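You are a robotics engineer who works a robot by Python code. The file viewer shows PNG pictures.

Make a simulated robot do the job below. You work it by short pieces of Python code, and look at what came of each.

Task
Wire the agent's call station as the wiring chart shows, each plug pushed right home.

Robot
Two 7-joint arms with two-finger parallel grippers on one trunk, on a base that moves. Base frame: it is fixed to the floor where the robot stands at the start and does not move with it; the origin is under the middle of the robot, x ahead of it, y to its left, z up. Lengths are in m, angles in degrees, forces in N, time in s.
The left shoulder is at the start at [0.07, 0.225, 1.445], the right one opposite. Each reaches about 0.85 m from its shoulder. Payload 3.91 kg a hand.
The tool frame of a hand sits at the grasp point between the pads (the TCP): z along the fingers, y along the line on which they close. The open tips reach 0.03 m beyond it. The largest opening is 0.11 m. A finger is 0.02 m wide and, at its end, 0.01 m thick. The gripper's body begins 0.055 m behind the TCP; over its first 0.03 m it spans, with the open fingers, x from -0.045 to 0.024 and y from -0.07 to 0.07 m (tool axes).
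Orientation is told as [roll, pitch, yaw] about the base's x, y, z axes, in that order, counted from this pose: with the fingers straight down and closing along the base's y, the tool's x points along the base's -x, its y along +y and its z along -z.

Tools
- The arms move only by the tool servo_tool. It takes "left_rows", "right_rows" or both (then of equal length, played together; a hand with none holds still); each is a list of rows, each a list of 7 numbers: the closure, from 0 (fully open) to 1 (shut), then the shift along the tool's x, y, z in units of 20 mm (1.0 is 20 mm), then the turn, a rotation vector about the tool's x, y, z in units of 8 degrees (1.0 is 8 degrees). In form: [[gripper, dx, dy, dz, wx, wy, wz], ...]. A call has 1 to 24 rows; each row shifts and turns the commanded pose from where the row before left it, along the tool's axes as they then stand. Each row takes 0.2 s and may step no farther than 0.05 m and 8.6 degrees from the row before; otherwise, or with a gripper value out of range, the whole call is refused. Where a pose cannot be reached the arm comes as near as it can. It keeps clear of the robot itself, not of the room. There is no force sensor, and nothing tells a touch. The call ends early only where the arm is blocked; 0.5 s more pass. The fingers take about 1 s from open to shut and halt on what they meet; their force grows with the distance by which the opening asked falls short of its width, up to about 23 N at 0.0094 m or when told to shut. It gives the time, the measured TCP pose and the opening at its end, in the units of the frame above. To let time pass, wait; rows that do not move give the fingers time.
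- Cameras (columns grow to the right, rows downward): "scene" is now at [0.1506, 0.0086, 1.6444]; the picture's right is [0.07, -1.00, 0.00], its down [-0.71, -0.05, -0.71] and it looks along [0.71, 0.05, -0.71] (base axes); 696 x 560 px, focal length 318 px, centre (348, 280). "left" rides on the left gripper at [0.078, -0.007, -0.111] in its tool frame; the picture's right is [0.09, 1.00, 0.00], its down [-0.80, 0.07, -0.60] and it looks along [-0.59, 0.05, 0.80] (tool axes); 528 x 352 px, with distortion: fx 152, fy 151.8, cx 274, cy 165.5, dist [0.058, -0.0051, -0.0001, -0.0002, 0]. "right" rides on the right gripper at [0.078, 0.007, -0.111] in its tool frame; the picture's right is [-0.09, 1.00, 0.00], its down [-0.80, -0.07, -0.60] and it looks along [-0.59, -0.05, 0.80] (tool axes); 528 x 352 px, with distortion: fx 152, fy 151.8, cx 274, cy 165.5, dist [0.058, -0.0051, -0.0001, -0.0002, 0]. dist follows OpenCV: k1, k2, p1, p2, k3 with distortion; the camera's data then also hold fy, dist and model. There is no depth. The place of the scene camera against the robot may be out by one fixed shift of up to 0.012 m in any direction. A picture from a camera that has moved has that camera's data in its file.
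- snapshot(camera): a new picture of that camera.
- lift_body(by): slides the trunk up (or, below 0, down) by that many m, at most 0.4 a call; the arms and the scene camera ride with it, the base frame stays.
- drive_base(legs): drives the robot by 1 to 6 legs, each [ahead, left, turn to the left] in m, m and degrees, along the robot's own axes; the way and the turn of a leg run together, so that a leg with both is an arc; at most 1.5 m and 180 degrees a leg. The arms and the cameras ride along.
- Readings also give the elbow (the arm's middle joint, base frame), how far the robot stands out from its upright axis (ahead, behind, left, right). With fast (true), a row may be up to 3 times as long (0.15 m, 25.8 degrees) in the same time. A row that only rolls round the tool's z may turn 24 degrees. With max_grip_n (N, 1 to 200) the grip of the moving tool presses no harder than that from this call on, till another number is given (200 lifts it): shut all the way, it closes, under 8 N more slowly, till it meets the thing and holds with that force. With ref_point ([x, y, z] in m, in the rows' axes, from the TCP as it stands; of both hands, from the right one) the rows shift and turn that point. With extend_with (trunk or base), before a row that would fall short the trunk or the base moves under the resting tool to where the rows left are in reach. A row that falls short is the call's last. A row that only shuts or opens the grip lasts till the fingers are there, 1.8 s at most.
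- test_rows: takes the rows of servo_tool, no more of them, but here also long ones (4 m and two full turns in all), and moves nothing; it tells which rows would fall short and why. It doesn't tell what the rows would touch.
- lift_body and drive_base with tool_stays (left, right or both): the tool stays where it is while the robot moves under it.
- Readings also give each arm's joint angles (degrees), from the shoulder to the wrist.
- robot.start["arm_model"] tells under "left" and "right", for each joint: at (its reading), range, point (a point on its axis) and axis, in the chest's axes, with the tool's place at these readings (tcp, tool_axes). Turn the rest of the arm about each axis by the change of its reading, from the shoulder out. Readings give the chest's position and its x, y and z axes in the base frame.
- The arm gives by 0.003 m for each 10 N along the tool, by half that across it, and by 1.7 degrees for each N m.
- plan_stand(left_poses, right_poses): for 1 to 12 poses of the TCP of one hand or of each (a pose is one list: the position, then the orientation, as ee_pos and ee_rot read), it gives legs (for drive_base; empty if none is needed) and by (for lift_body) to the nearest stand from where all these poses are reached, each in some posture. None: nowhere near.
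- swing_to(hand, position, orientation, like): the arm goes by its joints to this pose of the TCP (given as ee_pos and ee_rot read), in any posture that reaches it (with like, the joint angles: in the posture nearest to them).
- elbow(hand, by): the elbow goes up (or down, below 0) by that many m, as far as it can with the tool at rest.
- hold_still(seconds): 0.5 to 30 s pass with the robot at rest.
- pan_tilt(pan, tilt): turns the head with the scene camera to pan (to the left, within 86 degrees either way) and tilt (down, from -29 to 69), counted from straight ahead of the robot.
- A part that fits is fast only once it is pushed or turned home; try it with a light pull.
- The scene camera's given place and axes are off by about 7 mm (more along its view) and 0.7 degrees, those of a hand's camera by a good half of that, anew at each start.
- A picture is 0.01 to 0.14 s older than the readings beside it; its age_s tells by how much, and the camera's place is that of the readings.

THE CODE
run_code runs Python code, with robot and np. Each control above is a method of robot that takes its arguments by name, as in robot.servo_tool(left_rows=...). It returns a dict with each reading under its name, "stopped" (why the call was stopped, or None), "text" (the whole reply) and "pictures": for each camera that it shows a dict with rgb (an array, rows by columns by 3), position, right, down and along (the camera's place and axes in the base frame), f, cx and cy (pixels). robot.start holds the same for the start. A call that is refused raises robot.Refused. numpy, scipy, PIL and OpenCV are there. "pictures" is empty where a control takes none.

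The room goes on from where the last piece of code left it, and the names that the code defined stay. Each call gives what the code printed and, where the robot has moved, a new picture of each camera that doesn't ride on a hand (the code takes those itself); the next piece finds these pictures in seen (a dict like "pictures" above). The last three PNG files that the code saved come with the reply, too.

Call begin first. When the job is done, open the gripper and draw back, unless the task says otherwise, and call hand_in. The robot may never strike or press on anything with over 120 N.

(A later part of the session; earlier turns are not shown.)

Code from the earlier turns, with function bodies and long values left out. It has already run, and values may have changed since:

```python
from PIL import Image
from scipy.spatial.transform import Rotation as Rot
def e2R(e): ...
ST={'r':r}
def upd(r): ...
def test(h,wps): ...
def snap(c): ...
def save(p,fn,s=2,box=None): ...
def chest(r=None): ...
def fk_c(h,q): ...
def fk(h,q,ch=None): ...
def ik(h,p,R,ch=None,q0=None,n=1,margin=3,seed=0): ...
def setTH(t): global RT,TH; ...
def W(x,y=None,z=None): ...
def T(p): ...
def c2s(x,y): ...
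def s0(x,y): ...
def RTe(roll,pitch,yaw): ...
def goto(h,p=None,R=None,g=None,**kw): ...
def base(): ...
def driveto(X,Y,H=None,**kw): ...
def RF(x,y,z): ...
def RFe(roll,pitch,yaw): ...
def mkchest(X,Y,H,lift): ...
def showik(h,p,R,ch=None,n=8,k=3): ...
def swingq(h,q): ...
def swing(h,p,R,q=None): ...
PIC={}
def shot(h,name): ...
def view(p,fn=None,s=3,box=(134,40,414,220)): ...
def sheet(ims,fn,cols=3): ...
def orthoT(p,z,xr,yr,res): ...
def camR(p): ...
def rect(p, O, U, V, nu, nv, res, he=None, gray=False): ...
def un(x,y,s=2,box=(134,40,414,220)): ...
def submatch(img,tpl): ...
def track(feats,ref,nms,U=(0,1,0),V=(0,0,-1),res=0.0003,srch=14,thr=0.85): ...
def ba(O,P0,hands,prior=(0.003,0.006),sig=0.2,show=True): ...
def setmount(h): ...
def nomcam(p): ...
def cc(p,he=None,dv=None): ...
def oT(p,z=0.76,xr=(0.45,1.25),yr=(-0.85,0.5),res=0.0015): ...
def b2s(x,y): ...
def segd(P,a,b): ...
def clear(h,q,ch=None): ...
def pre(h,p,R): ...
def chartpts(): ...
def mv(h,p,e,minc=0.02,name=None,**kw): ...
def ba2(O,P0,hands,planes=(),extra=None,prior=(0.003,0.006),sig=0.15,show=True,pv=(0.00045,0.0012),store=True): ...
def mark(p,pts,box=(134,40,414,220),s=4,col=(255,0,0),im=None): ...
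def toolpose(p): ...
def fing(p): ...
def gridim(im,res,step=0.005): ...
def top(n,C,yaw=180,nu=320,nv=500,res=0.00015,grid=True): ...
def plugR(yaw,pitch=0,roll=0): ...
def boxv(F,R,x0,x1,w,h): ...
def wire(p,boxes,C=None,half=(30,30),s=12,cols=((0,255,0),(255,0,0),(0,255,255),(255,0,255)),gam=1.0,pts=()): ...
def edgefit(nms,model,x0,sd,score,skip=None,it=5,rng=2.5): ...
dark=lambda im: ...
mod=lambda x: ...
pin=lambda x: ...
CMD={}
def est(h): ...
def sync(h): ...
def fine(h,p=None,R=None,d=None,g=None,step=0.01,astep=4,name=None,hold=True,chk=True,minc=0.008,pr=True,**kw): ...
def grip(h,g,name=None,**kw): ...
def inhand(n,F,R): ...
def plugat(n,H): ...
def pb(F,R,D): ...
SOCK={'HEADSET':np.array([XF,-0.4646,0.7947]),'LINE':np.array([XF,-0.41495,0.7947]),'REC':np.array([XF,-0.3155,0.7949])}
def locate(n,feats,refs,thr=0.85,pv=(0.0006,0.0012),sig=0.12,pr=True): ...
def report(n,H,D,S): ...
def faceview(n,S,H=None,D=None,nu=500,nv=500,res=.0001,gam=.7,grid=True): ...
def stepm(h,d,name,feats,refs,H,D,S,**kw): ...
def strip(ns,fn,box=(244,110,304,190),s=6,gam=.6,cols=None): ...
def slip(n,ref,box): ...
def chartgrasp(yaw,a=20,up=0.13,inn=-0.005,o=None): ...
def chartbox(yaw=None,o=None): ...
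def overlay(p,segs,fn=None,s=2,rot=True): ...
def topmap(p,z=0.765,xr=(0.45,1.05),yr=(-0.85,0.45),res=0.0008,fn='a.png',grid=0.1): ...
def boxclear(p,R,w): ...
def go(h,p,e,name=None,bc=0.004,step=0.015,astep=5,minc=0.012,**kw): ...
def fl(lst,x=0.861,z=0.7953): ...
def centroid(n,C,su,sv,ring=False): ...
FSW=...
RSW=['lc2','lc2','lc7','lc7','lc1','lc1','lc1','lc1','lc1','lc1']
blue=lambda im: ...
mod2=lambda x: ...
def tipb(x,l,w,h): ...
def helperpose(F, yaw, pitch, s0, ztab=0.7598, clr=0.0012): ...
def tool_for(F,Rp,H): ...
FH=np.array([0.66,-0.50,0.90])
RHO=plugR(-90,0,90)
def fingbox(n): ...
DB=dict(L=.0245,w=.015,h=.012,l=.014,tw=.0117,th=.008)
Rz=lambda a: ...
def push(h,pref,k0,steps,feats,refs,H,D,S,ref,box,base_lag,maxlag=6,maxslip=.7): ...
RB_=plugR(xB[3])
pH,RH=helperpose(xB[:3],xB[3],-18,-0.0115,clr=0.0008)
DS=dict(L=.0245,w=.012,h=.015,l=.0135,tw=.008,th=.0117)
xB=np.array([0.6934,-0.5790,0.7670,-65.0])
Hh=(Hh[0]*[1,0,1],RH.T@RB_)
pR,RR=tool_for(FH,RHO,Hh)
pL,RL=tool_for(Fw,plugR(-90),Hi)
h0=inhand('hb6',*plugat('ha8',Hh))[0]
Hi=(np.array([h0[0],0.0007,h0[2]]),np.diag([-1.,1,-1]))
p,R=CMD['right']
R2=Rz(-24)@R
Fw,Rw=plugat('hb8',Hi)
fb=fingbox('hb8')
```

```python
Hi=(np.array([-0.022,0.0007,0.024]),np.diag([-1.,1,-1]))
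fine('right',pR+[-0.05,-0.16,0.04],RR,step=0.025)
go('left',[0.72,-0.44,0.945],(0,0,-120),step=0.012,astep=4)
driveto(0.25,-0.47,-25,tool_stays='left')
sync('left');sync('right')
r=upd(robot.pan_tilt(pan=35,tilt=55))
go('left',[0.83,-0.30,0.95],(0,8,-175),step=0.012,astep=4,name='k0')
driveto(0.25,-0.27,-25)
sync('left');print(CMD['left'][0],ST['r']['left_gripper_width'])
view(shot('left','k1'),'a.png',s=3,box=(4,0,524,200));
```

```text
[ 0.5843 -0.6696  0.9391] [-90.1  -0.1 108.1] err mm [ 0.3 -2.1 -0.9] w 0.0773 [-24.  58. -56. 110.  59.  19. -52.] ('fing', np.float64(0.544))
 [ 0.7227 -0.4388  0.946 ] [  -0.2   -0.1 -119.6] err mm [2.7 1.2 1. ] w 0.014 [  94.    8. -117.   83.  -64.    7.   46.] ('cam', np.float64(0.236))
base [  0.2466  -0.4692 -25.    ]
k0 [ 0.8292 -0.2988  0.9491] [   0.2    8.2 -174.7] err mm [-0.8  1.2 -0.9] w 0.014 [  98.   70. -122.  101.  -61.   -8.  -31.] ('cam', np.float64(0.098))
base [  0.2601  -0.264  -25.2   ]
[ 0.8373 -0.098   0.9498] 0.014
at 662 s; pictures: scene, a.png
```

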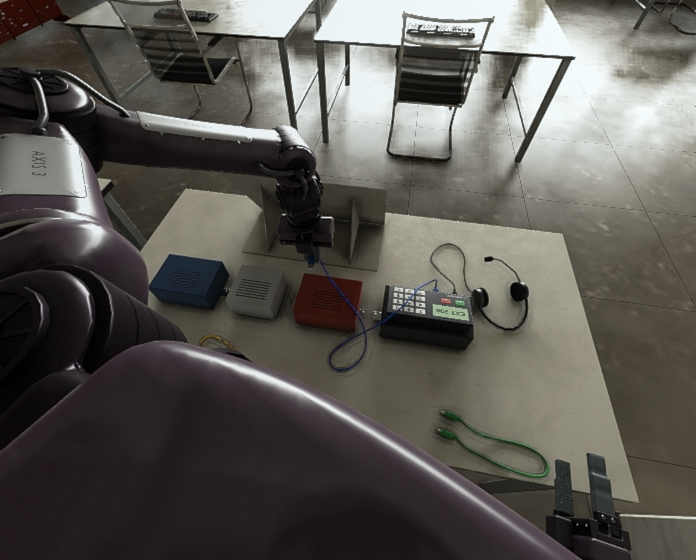

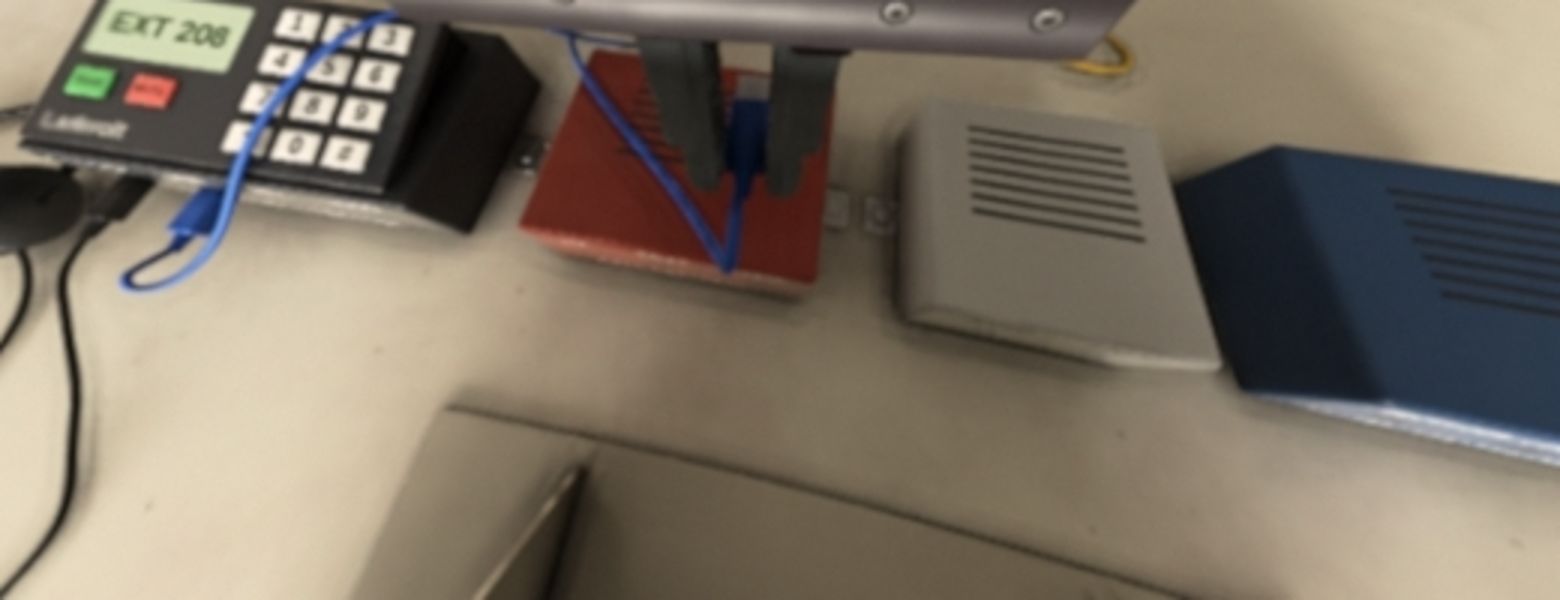

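```python
ims=[]
for Y in (-0.15,-0.05):
    driveto(0.25,Y,-25)
    sync('left');print(CMD['left'][0],ST['r']['left_gripper_width'])
    s=shot('scene','S11');ims.append(Image.fromarray(s['rgb']).crop((200,220,600,420)).resize((1200,600),Image.BICUBIC))
sheet(ims,'a.png',1)
```

```text
base [  0.2482  -0.1531 -25.1   ]
[0.8264 0.0153 0.9497] 0.014
base [  0.2475  -0.0542 -25.1   ]
[0.8275 0.1169 0.9495] 0.014
at 666 s; pictures: scene, a.png
```

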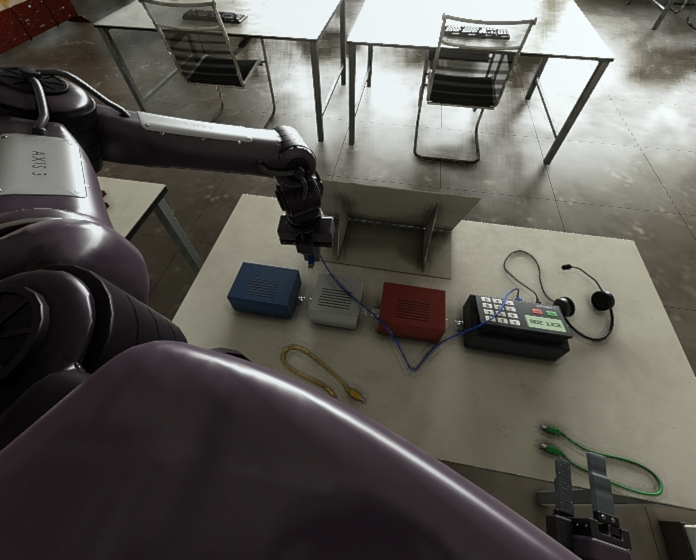

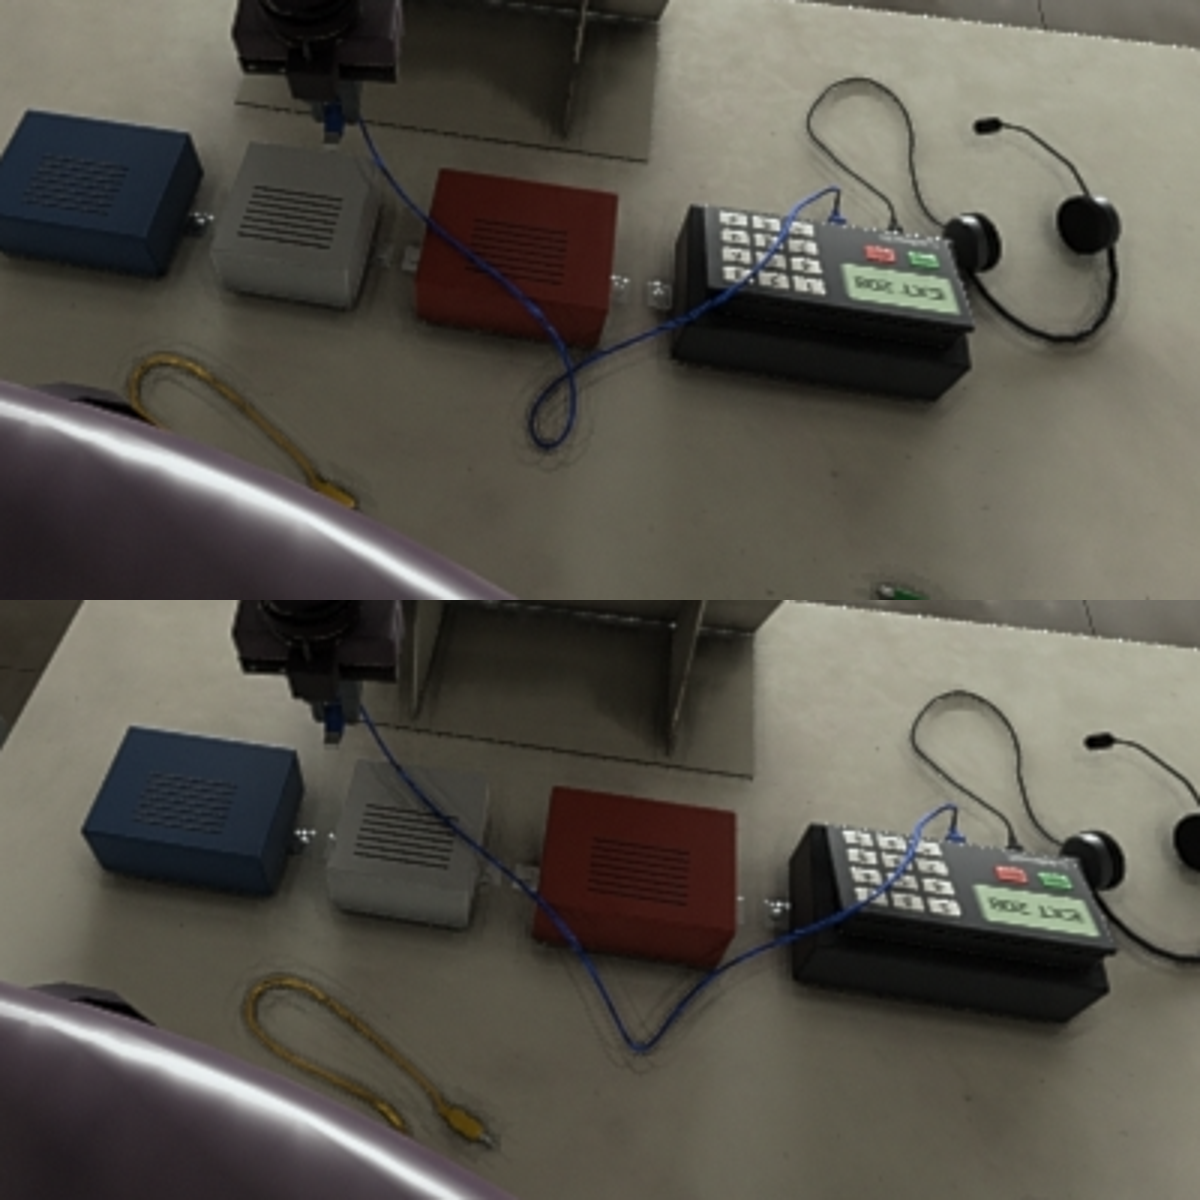

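```python
ims=[]
def sc(box=(200,200,600,400),s=3):
    p=shot('scene','S11');return Image.fromarray(p['rgb']).crop(box).resize((int((box[2]-box[0])*s),int((box[3]-box[1])*s)),Image.BICUBIC)
go('left',[0.83,0.12,1.0],(0,12,-200),step=0.012,astep=4)
driveto(0.25,0.04,-25);sync('left');ims.append(sc())
go('left',[0.87,0.26,1.0],(0,12,-215),step=0.008,astep=3,name='k2');ims.append(sc())
sheet(ims,'a.png',1)
```

```text
[0.8281 0.1199 1.0003] [ -0.2  11.8 160.3] err mm [-1.9 -0.1  0.3] w 0.014 [ 105.   79. -120.  107.  -65.   -8.  -58.] ('cam', np.float64(0.138))
base [  0.2544   0.0422 -25.2   ]
k2 [0.8679 0.2615 1.0002] [ -0.2  12.3 145.1] err mm [-2.1  1.5  0.2] w 0.014 [ 105.   81. -119.   96.  -63.   -0.  -85.] ('cam', np.float64(0.132))
at 673 s; pictures: scene, a.png
```

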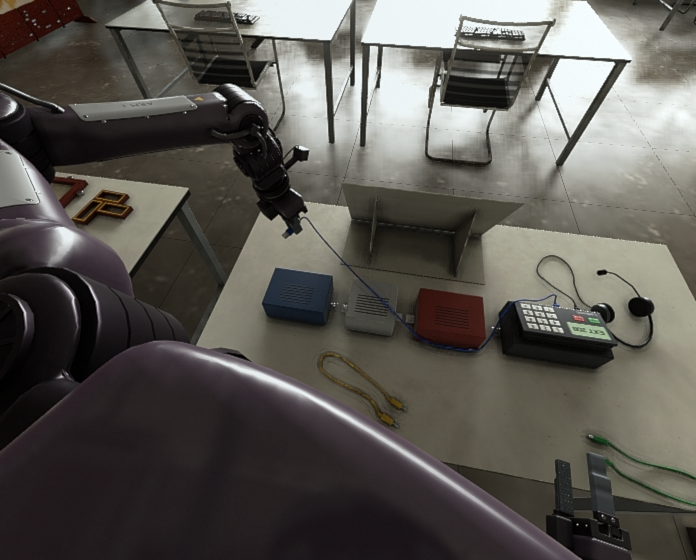

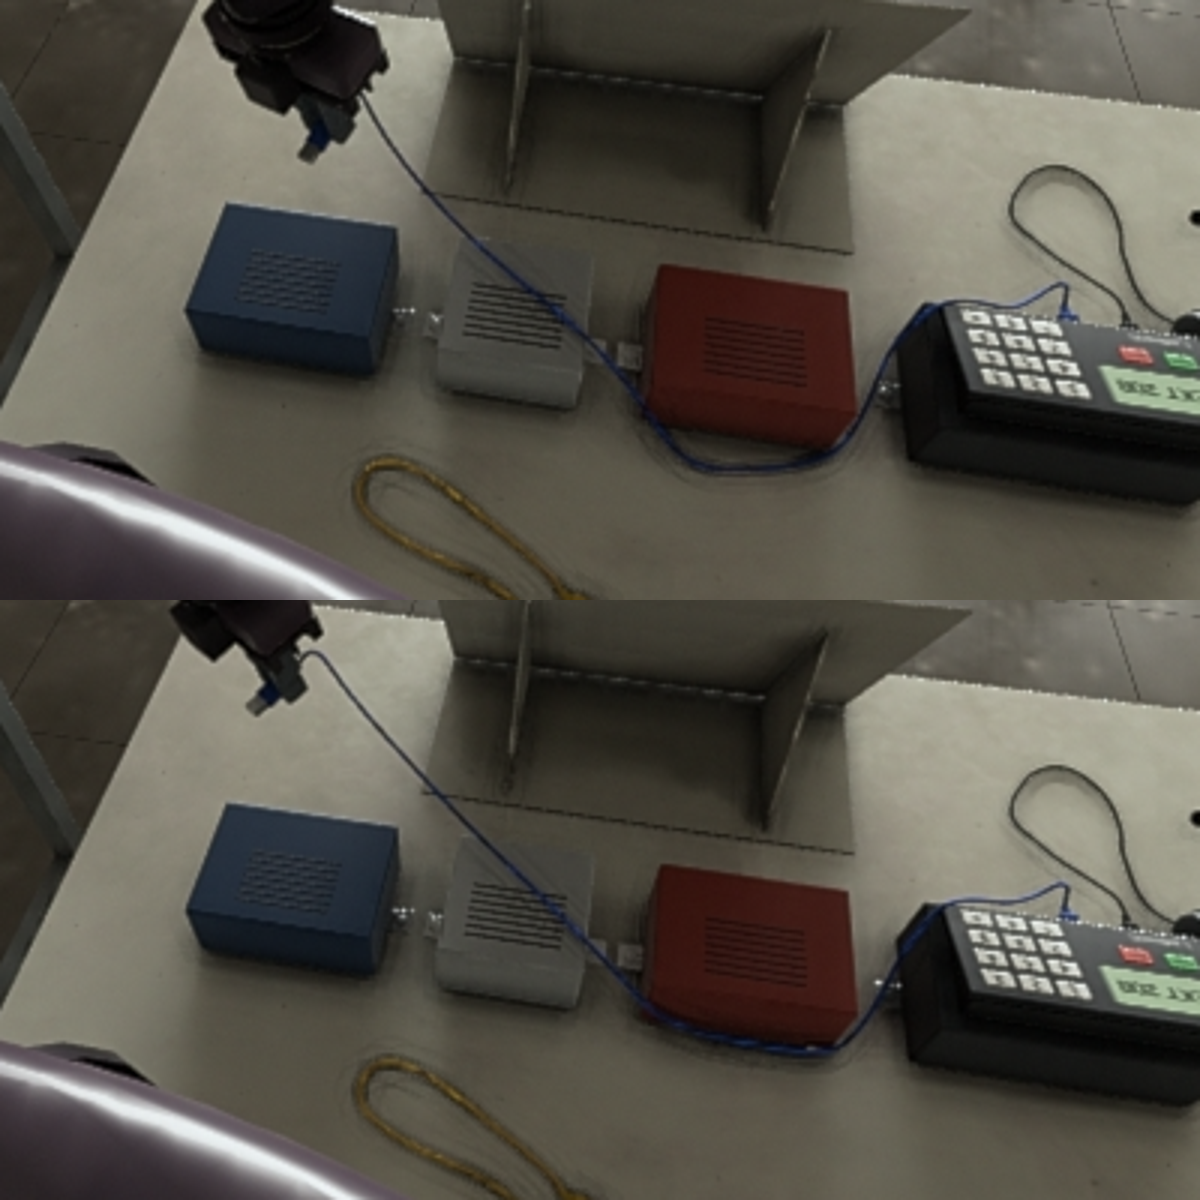

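```python
go('left',[0.79,0.12,1.0],(0,12,-225),step=0.012,astep=3)
r=upd(robot.lift_body(by=0.115));sync('left');sync('right');print(CMD['left'][0],r['trunk travel left (down, up)'])
Ry=lambda a:Rot.from_euler('y',a,degrees=True).as_matrix()
Rt=Ry(-45)@e2R([0,0,-245])
for pp in ([0.78,0.08,1.22],[0.80,0.14,1.33],[0.92,0.2,1.35]):
    print(pre('left',W(pp),RT@Rt))
r=upd(robot.pan_tilt(pan=25,tilt=50))
ims=[sc((200,230,600,430))]
go('left',[0.77,0.07,1.20],Rt,step=0.01,astep=3,name='k3');ims.append(sc((200,230,600,430)))
sheet(ims,'a.png',1)
```

```text
[0.788  0.1193 1.0001] [  0.2  12.  135.3] err mm [-2.  -0.7  0.1] w 0.014 [ 102.   69. -118.  113.  -62.   -7.  -68.] ('body', np.float64(0.156))
[0.7891 0.1193 1.1138] [-0.936, 0.004]
(('fing', np.float64(0.197)), np.float64(0.0), array([ 119.,   49., -126.,  133.,  -80.,  -38.,  -47.]))
(('fing', np.float64(0.202)), np.float64(0.0003), array([ 153.,   65., -137.,  137.,  -81.,  -20.,  -67.]))
(('fing', np.float64(0.185)), np.float64(0.0), array([ 112.,   79.,  -93.,  111.,  -80.,  -26., -103.]))
k3 [0.7695 0.0705 1.2013] [-42.3  17.2 108.1] err mm [-0.5  0.5  1.3] w 0.014 [ 116.   44. -126.  133.  -83.  -40.  -40.] ('fing', np.float64(0.243))
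at 685 s; pictures: scene, a.png
```

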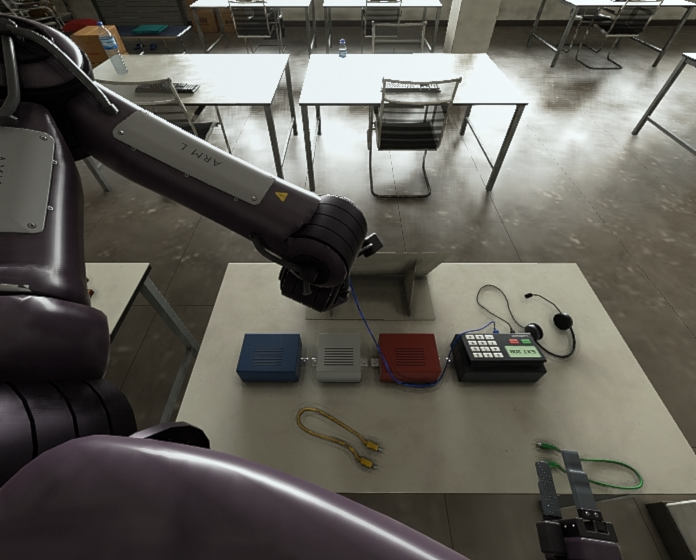

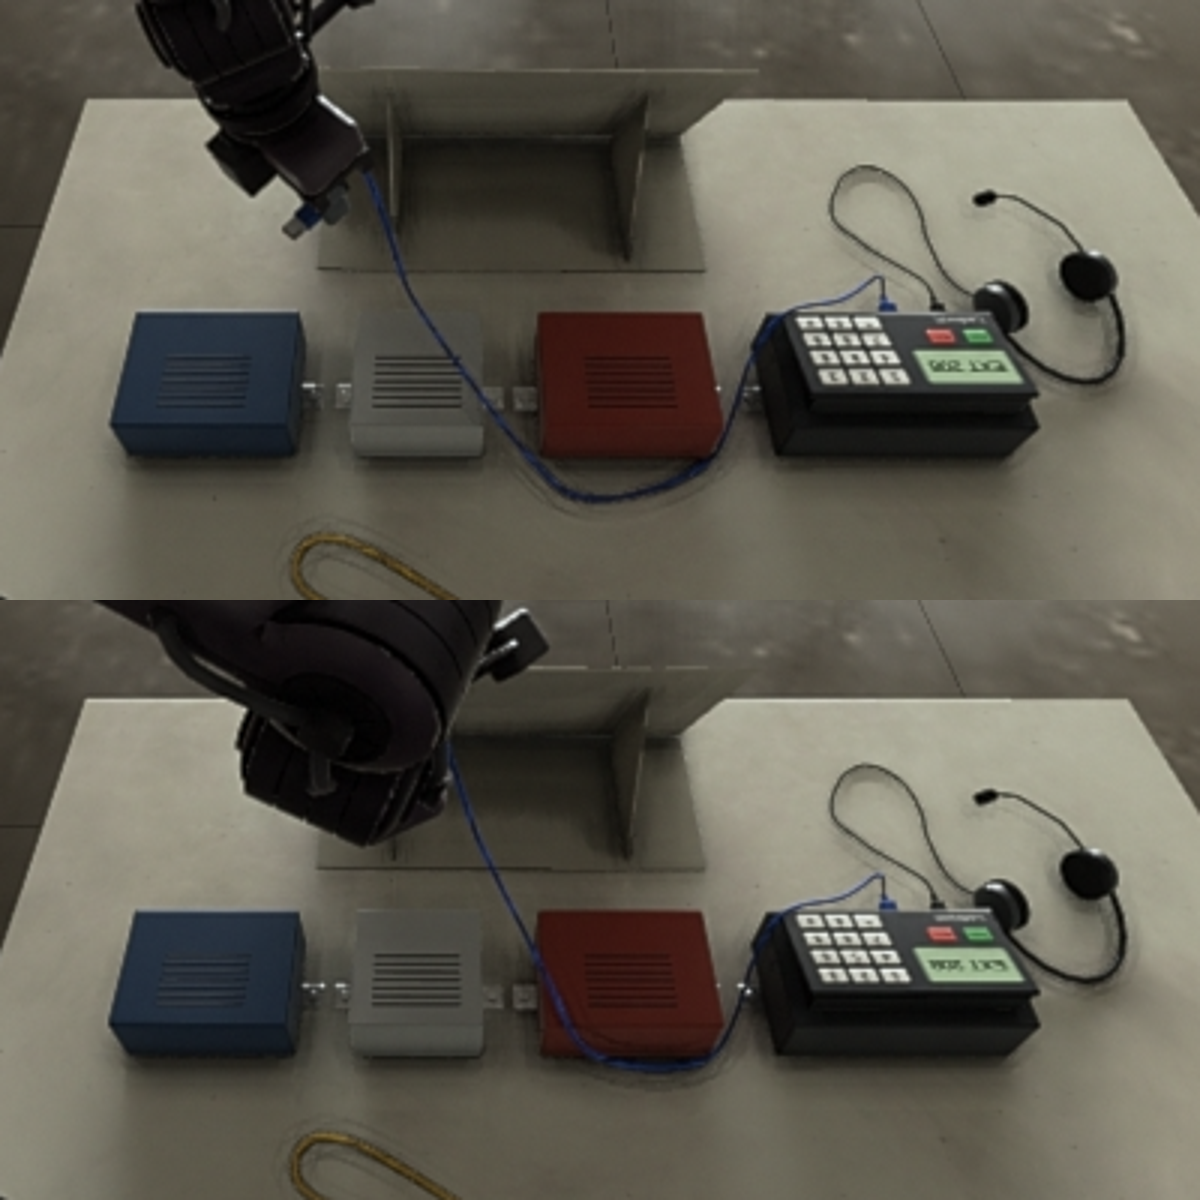

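```python
Rt=Ry(-65)@e2R([0,0,-245]);ims=[]
go('left',[0.79,0.10,1.28],Rt,step=0.008,astep=3,name='k3');ims.append(sc((200,230,600,430)))
go('left',[0.82,0.13,1.335],Rt,step=0.008,astep=3,name='k4');ims.append(sc((200,230,600,430)))
sheet(ims,'a.png',1)
```

```text
Traceback (most recent call last):
  File "code88", line 3, in <module>
    go('left',[0.79,0.10,1.28],Rt,step=0.008,astep=3,name='k3');ims.append(sc((200,230,600,430)))
    ~~^^^^^^^^^^^^^^^^^^^^^^^^^^^^^^^^^^^^^^^^^^^^^^^^^^^^^^^^^
  File "code51", line 11, in go
    return fine(h,p,R,name=name,step=step,astep=astep,minc=minc,**kw)
  File "code31", line 17, in fine
    if w[1]<minc or err>0.004: raise Exception(f'no go {w} {err} {q}')
                               ^^^^^^^^^^^^^^^^^^^^^^^^^^^^^^^^^^^^^^^
Exception: no go ('fing', np.float64(0.246)) 0.0263 [ 137.   29. -144.  140.  -81.  -47.  -20.]
at 685 s; pictures: none, as the robot has not moved
```

```python
driveto(0.14,0.04,-25,tool_stays='left');sync('left');sync('right');print(CMD['left'][0],ST['r']['left_joint angles'])
r=upd(robot.pan_tilt(pan=18,tilt=48))
Rt=Ry(-55)@e2R([0,0,-245]);ims=[]
go('left',[0.79,0.10,1.28],Rt,step=0.008,astep=3,name='k3');ims.append(sc((180,200,580,400)))
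go('left',[0.82,0.13,1.335],Rt,step=0.008,astep=3,name='k4');ims.append(sc((180,200,580,400)))
sheet(ims,'a.png',1)
```

```text
base [  0.1408   0.0398 -25.4   ]
[0.7726 0.0717 1.2007] [114.1, 52.1, -126.2, 113.4, -62.9, -37.9, -73.7]
k3 [0.7877 0.099  1.2805] [-52.5  20.3 105. ] err mm [-2.3 -1.   0.5] w 0.014 [ 120.   62. -121.  119.  -68.  -44.  -79.] ('fing', np.float64(0.286))
k4 [0.8174 0.1294 1.3363] [-52.4  20.3 105. ] err mm [-2.6 -0.6  1.3] w 0.014 [ 126.   67. -118.  115.  -68.  -37.  -90.] ('fing', np.float64(0.321))
at 696 s; pictures: scene, a.png
```

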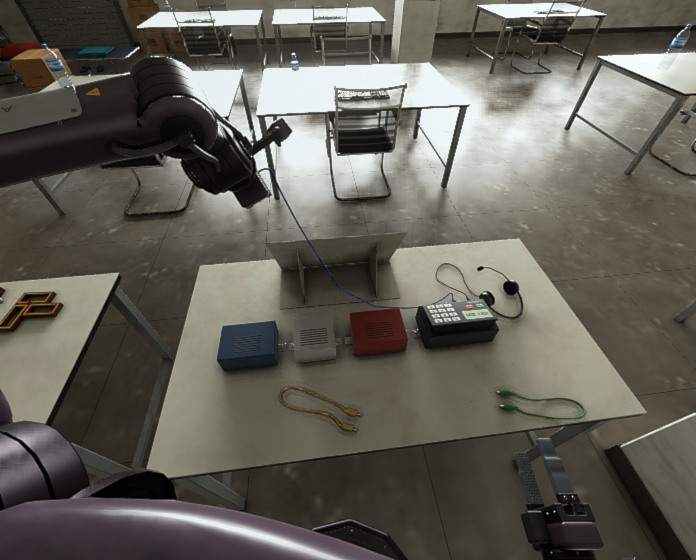

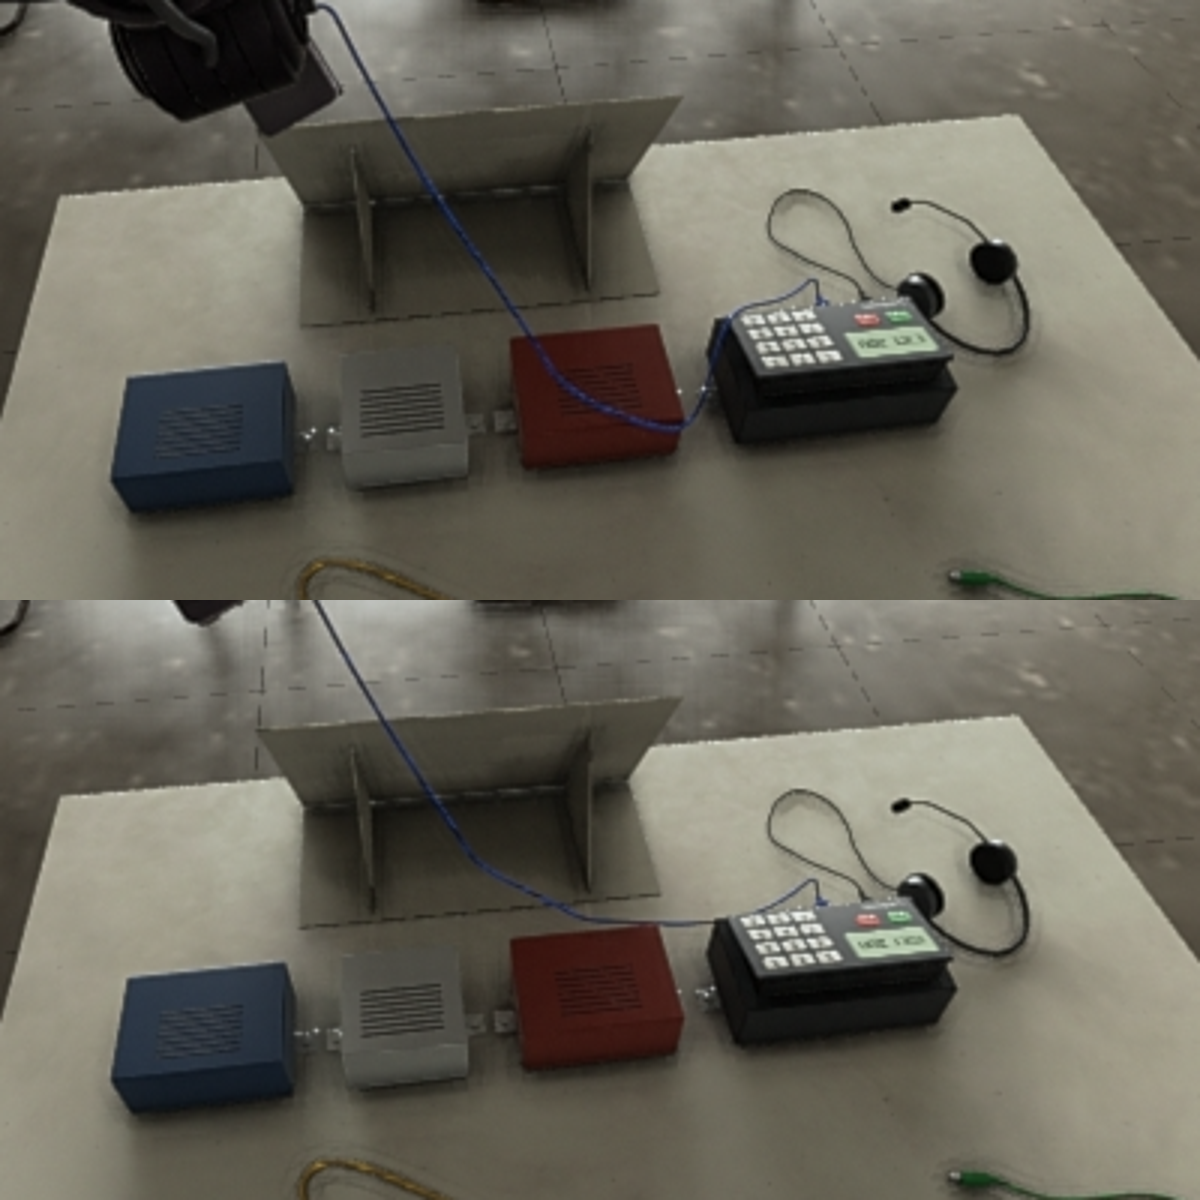

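```python
ims=[]
go('left',[0.94,0.17,1.32],Rt,step=0.01,astep=3)
driveto(0.25,0.09,-25,tool_stays='left');sync('left');sync('right');print(CMD['left'][0])
r=upd(robot.pan_tilt(pan=15,tilt=52))
go('left',[0.955,0.27,1.19],Ry(-35)@e2R([0,0,-225]),step=0.01,astep=3);ims.append(sc((180,200,580,400)))
go('left',[0.955,0.33,1.05],Ry(-15)@e2R([0,0,-200]),step=0.01,astep=3)
r=upd(robot.lift_body(by=-0.11));sync('left');sync('right');print(CMD['left'][0],CMD['right'][0])
go('left',[0.935,0.32,0.89],(0,0,-190),step=0.01,astep=3,name='k5');ims.append(sc((180,200,580,400)))
sheet(ims,'a.png',1)
view(PIC['k5'],'b.png',s=3,box=(4,0,524,200));
```

```text
[0.9379 0.169  1.3207] [-52.4  20.4 105. ] err mm [-2.1 -1.   0.7] w 0.014 [ 119.   64. -120.   90.  -48.  -28. -113.] ('fing', np.float64(0.27))
base [  0.2489   0.0898 -24.8   ]
[0.9364 0.1686 1.3201]
 [0.9552 0.2695 1.1923] [-26.5  24.1 129.1] err mm [ 0.2 -0.5  2.3] w 0.014 [ 110.   75. -118.   98.  -55.  -22.  -92.] ('fing', np.float64(0.168))
 [0.9556 0.3288 1.0511] [ -5.1  14.4 159.3] err mm [ 0.6 -1.2  1.1] w 0.014 [  94.   64. -124.   72.  -49.    2.  -74.] ('body', np.float64(0.143))
[0.9547 0.3288 0.9418] [ 0.4658 -0.2521  0.9454]
k5 [0.9353 0.3199 0.8897] [ -0.1  -0.1 170.1] err mm [ 0.3 -0.1 -0.3] w 0.014 [  84.   50. -122.   52.  -57.   18.  -66.] ('body', np.float64(0.095))
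at 718 s; pictures: scene, a.png, b.png
```

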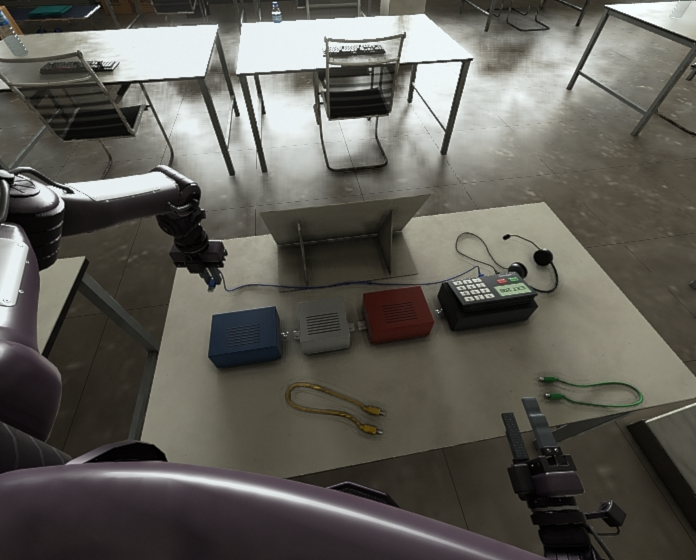

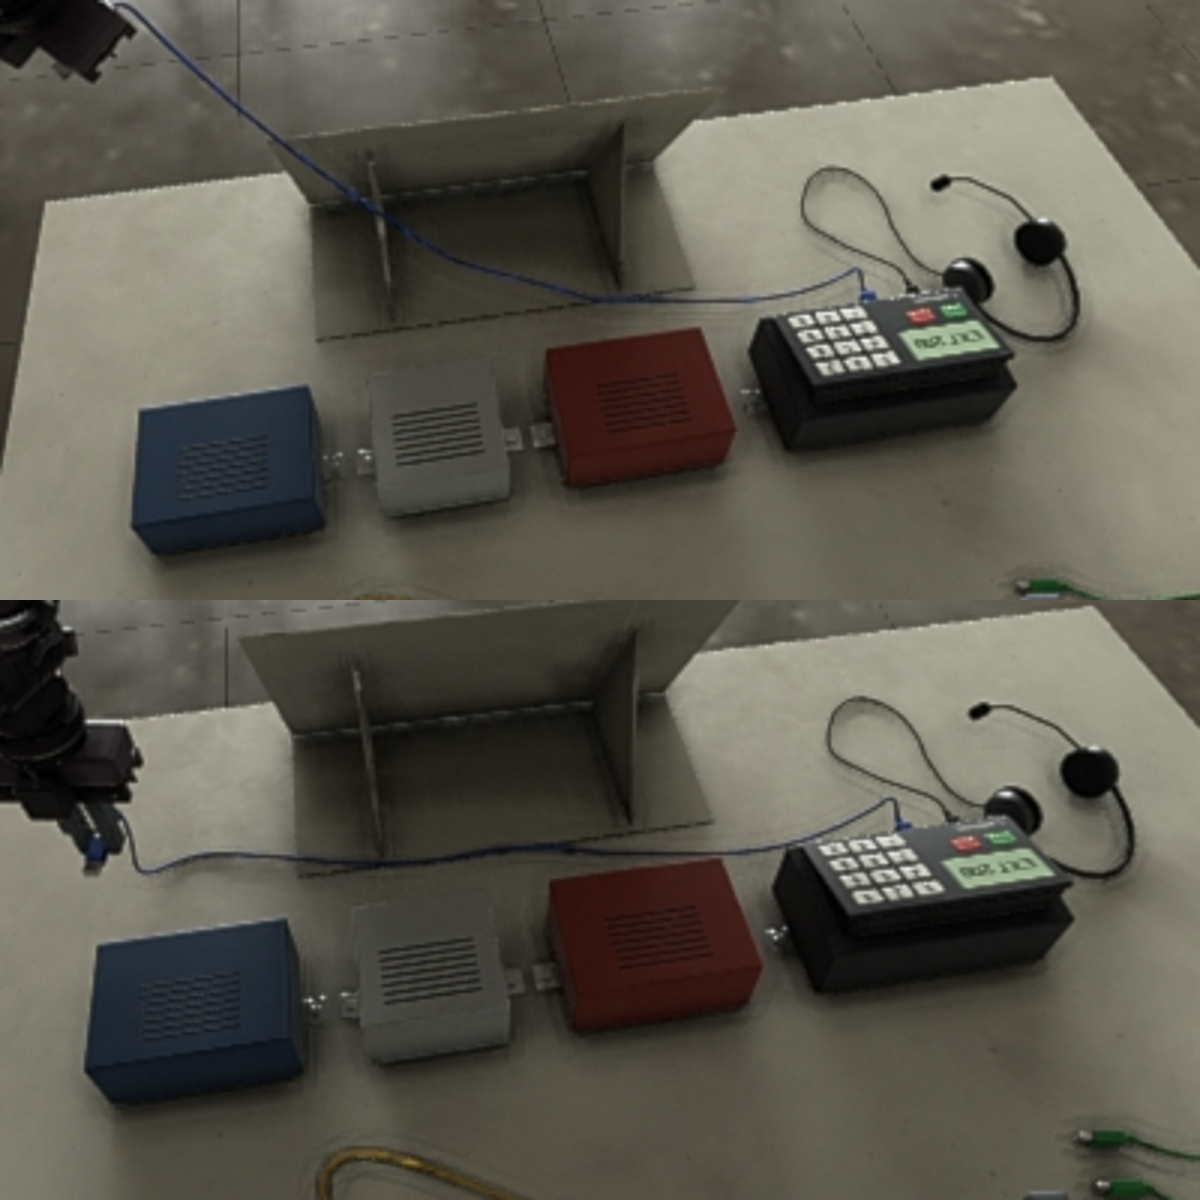

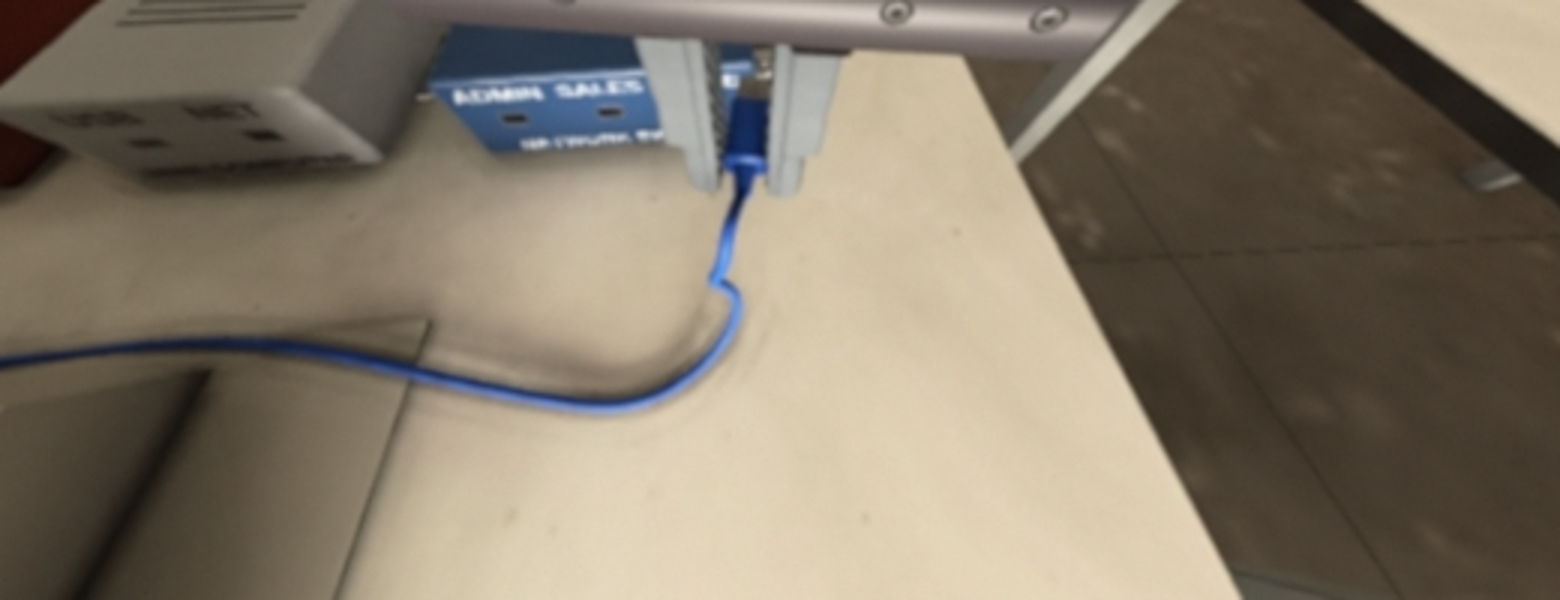

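```python
S=SOCK['SALES']
p,R=tool_for(S+[DB['l']+0.008,0,0],plugR(180),Hi)
go('left',p+[0.012,0.02,0.012],R,step=0.01)
go('left',p,R,step=0.008,name='m1')
locate('m1',FSW,RSW);e=report('m1',Hi,DB,S)*1000
sheet([wire(PIC['m1'],pb(*plugat('m1',Hi),DB),s=8,half=(100,45),gam=.7,pts=[S]),Image.new('RGB',(10,10))][:1],'a.png',1)
sheet([wire(PIC[n],pb(*plugat(n,Hi),DB),s=12,half=(24,34),gam=.7) for n in ['hb8','k5','m1']],'b.png',3)
```

```text
[0.918  0.2715 0.8296] [  0.1   0.2 180. ] err mm [ 2.   1.2 -1.8] w 0.014 [  75.   44. -117.   50.  -53.   14.  -52.] ('wr', np.float64(0.08))
m1 [0.9047 0.2503 0.8187] [  0.    0.1 179.9] err mm [ 0.7 -0.  -0.7] w 0.014 [  73.   43. -116.   52.  -52.   12.  -49.] ('wr', np.float64(0.072))
too few 1
m1 tip-sock mm [ 8.77  0.01 -0.78] front-sock [22.27 -0.01 -0.76] axis [-1.     0.001 -0.002]
at 723 s; pictures: scene, a.png, b.png
```

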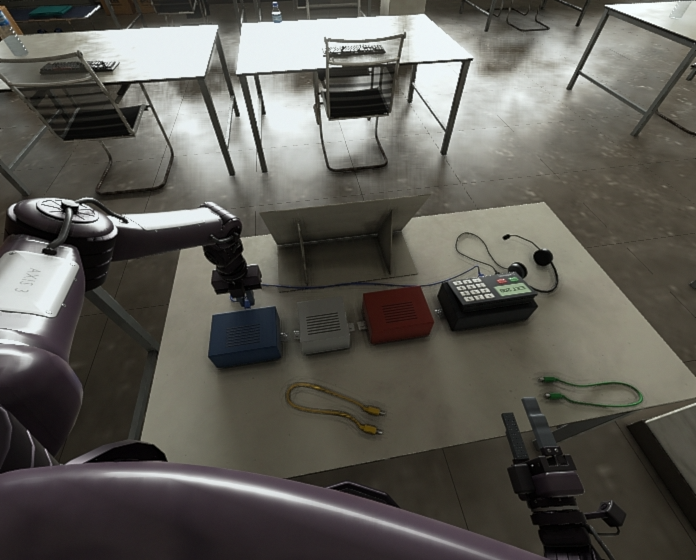

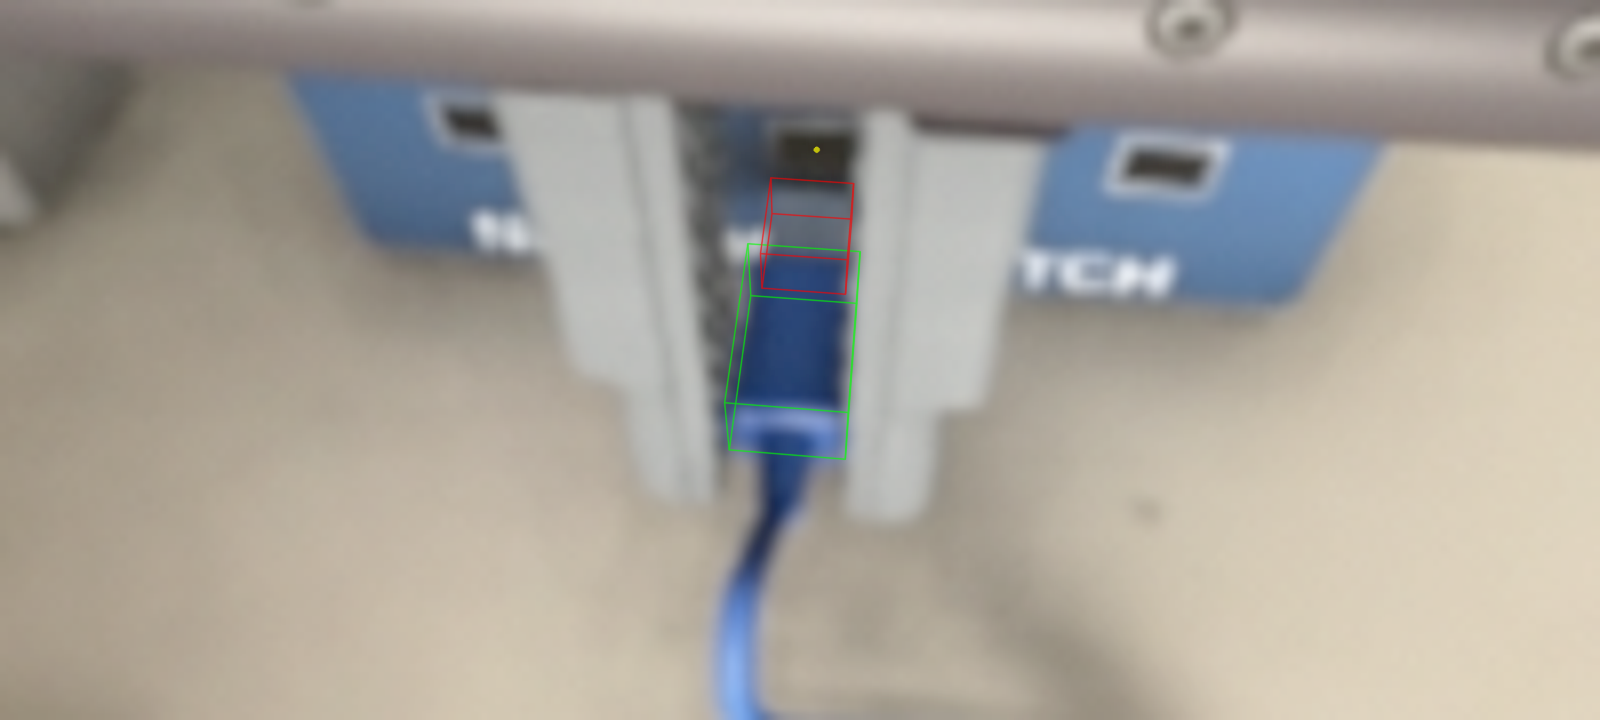

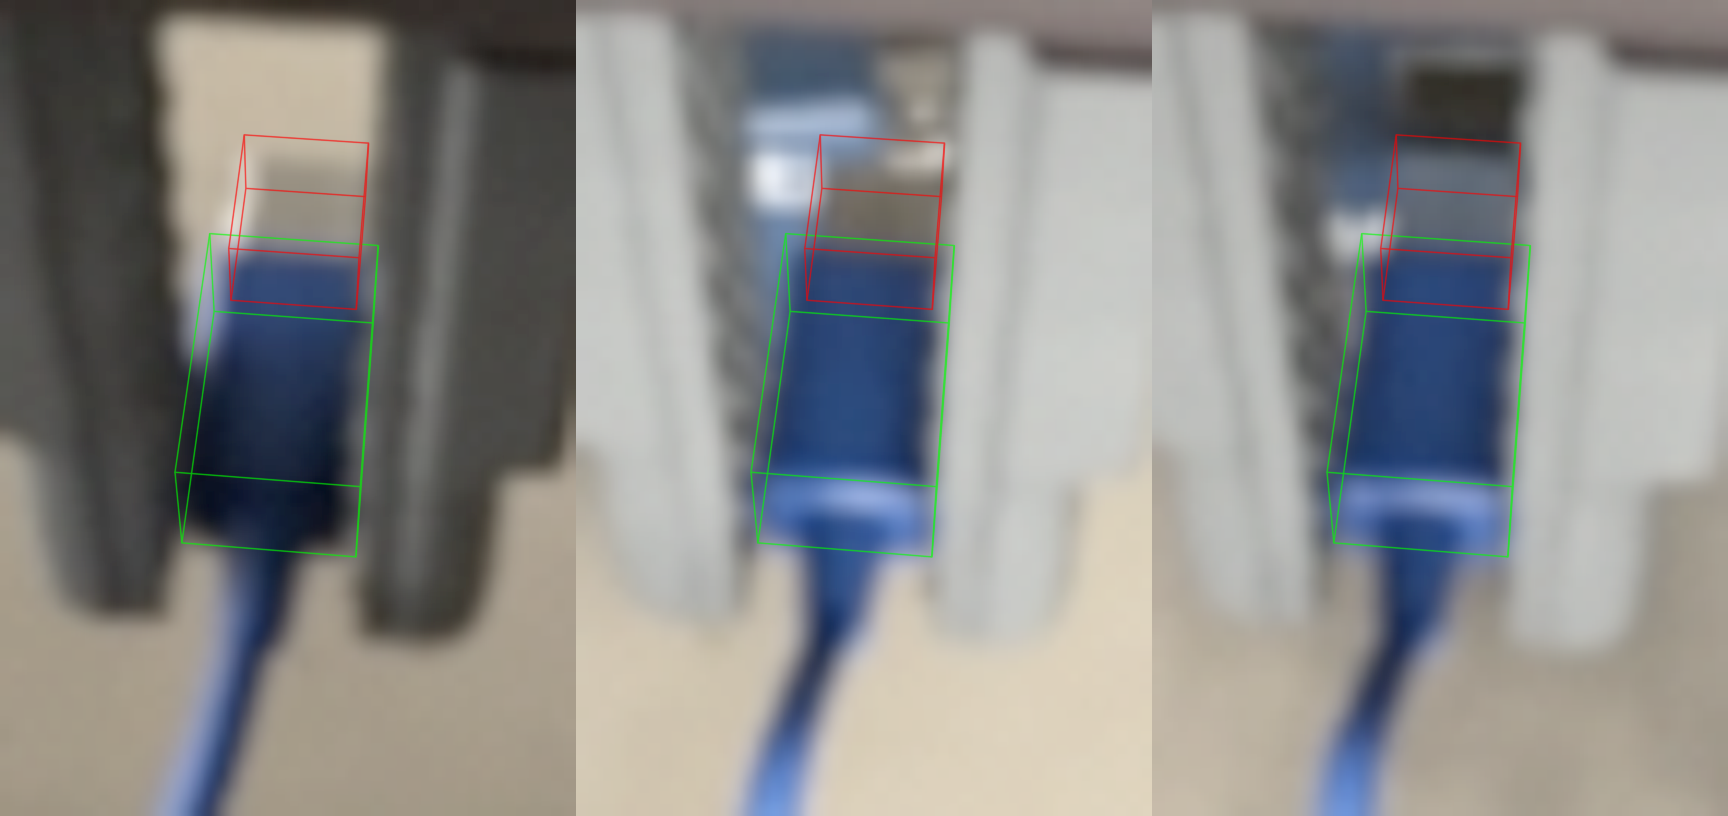

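```python
FS2=[(S+[0,dy,dz],su,sv) for dy,dz,su,sv in [(.05,0,.021,.017),(-.056,0,.013,.016),(.050,-.026,.024,.012),(-.057,-.026,.012,.012),(.058,.018,.03,.012),(-.062,.018,.02,.012),(.056,-.026,.016,.012)]];RS2=['lc2','lc2','lc2','lc2','lc7','lc7','lc2']
locate('m1',FS2,RS2,thr=.8);e=report('m1',Hi,DB,S)*1000
e=stepm('left',[-4,-e[1]*.8,-e[2]*.8],'m2',FS2,RS2,Hi,DB,S)
e=stepm('left',[1.5-e[0],-e[1]*.5,-e[2]*.5],'m3',FS2,RS2,Hi,DB,S)
strip(['m1','m2','m3'],'a.png',s=9)
```

```text
m1 feats [2, 3, 6] rms 0.05 dv [ 0.1 -0.1 -0.1  0.1  0.1  0.7]
m1 tip-sock mm [ 8.98 -0.11 -0.78] front-sock [22.48 -0.13 -0.75] axis [-1.     0.002 -0.002]
m2 [0.9018 0.2498 0.8197] [  0.    0.2 180. ] err mm [ 1.8 -0.6 -0.3] w 0.014 [  74.   44. -116.   54.  -52.   11.  -49.] ('wr', np.float64(0.074))
m2 feats [2, 3, 6] rms 0.06 dv [-0.3  0.3 -0.3 -0.3 -0.3  0.8]
m2 tip-sock mm [ 5.78 -0.12  0.72] front-sock [19.28 -0.13  0.75] axis [-1.     0.001 -0.002]
    cmd-actual mm [-1.7  0.2 -0.2]
m3 [0.8979 0.2497 0.8191] [  0.    0.1 179.9] err mm [ 2.2 -0.8 -0.6] w 0.014 [  74.   45. -116.   55.  -52.   10.  -48.] ('wr', np.float64(0.077))
m3 feats [2, 3, 6] rms 0.07 dv [-0.3  0.1 -0.  -0.1 -0.3  1.2]
m3 tip-sock mm [ 1.89 -0.22 -0.29] front-sock [15.39 -0.25 -0.26] axis [-1.     0.002 -0.002]
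    cmd-actual mm [-2.1  0.4  0.5]
at 726 s; pictures: scene, a.png
```

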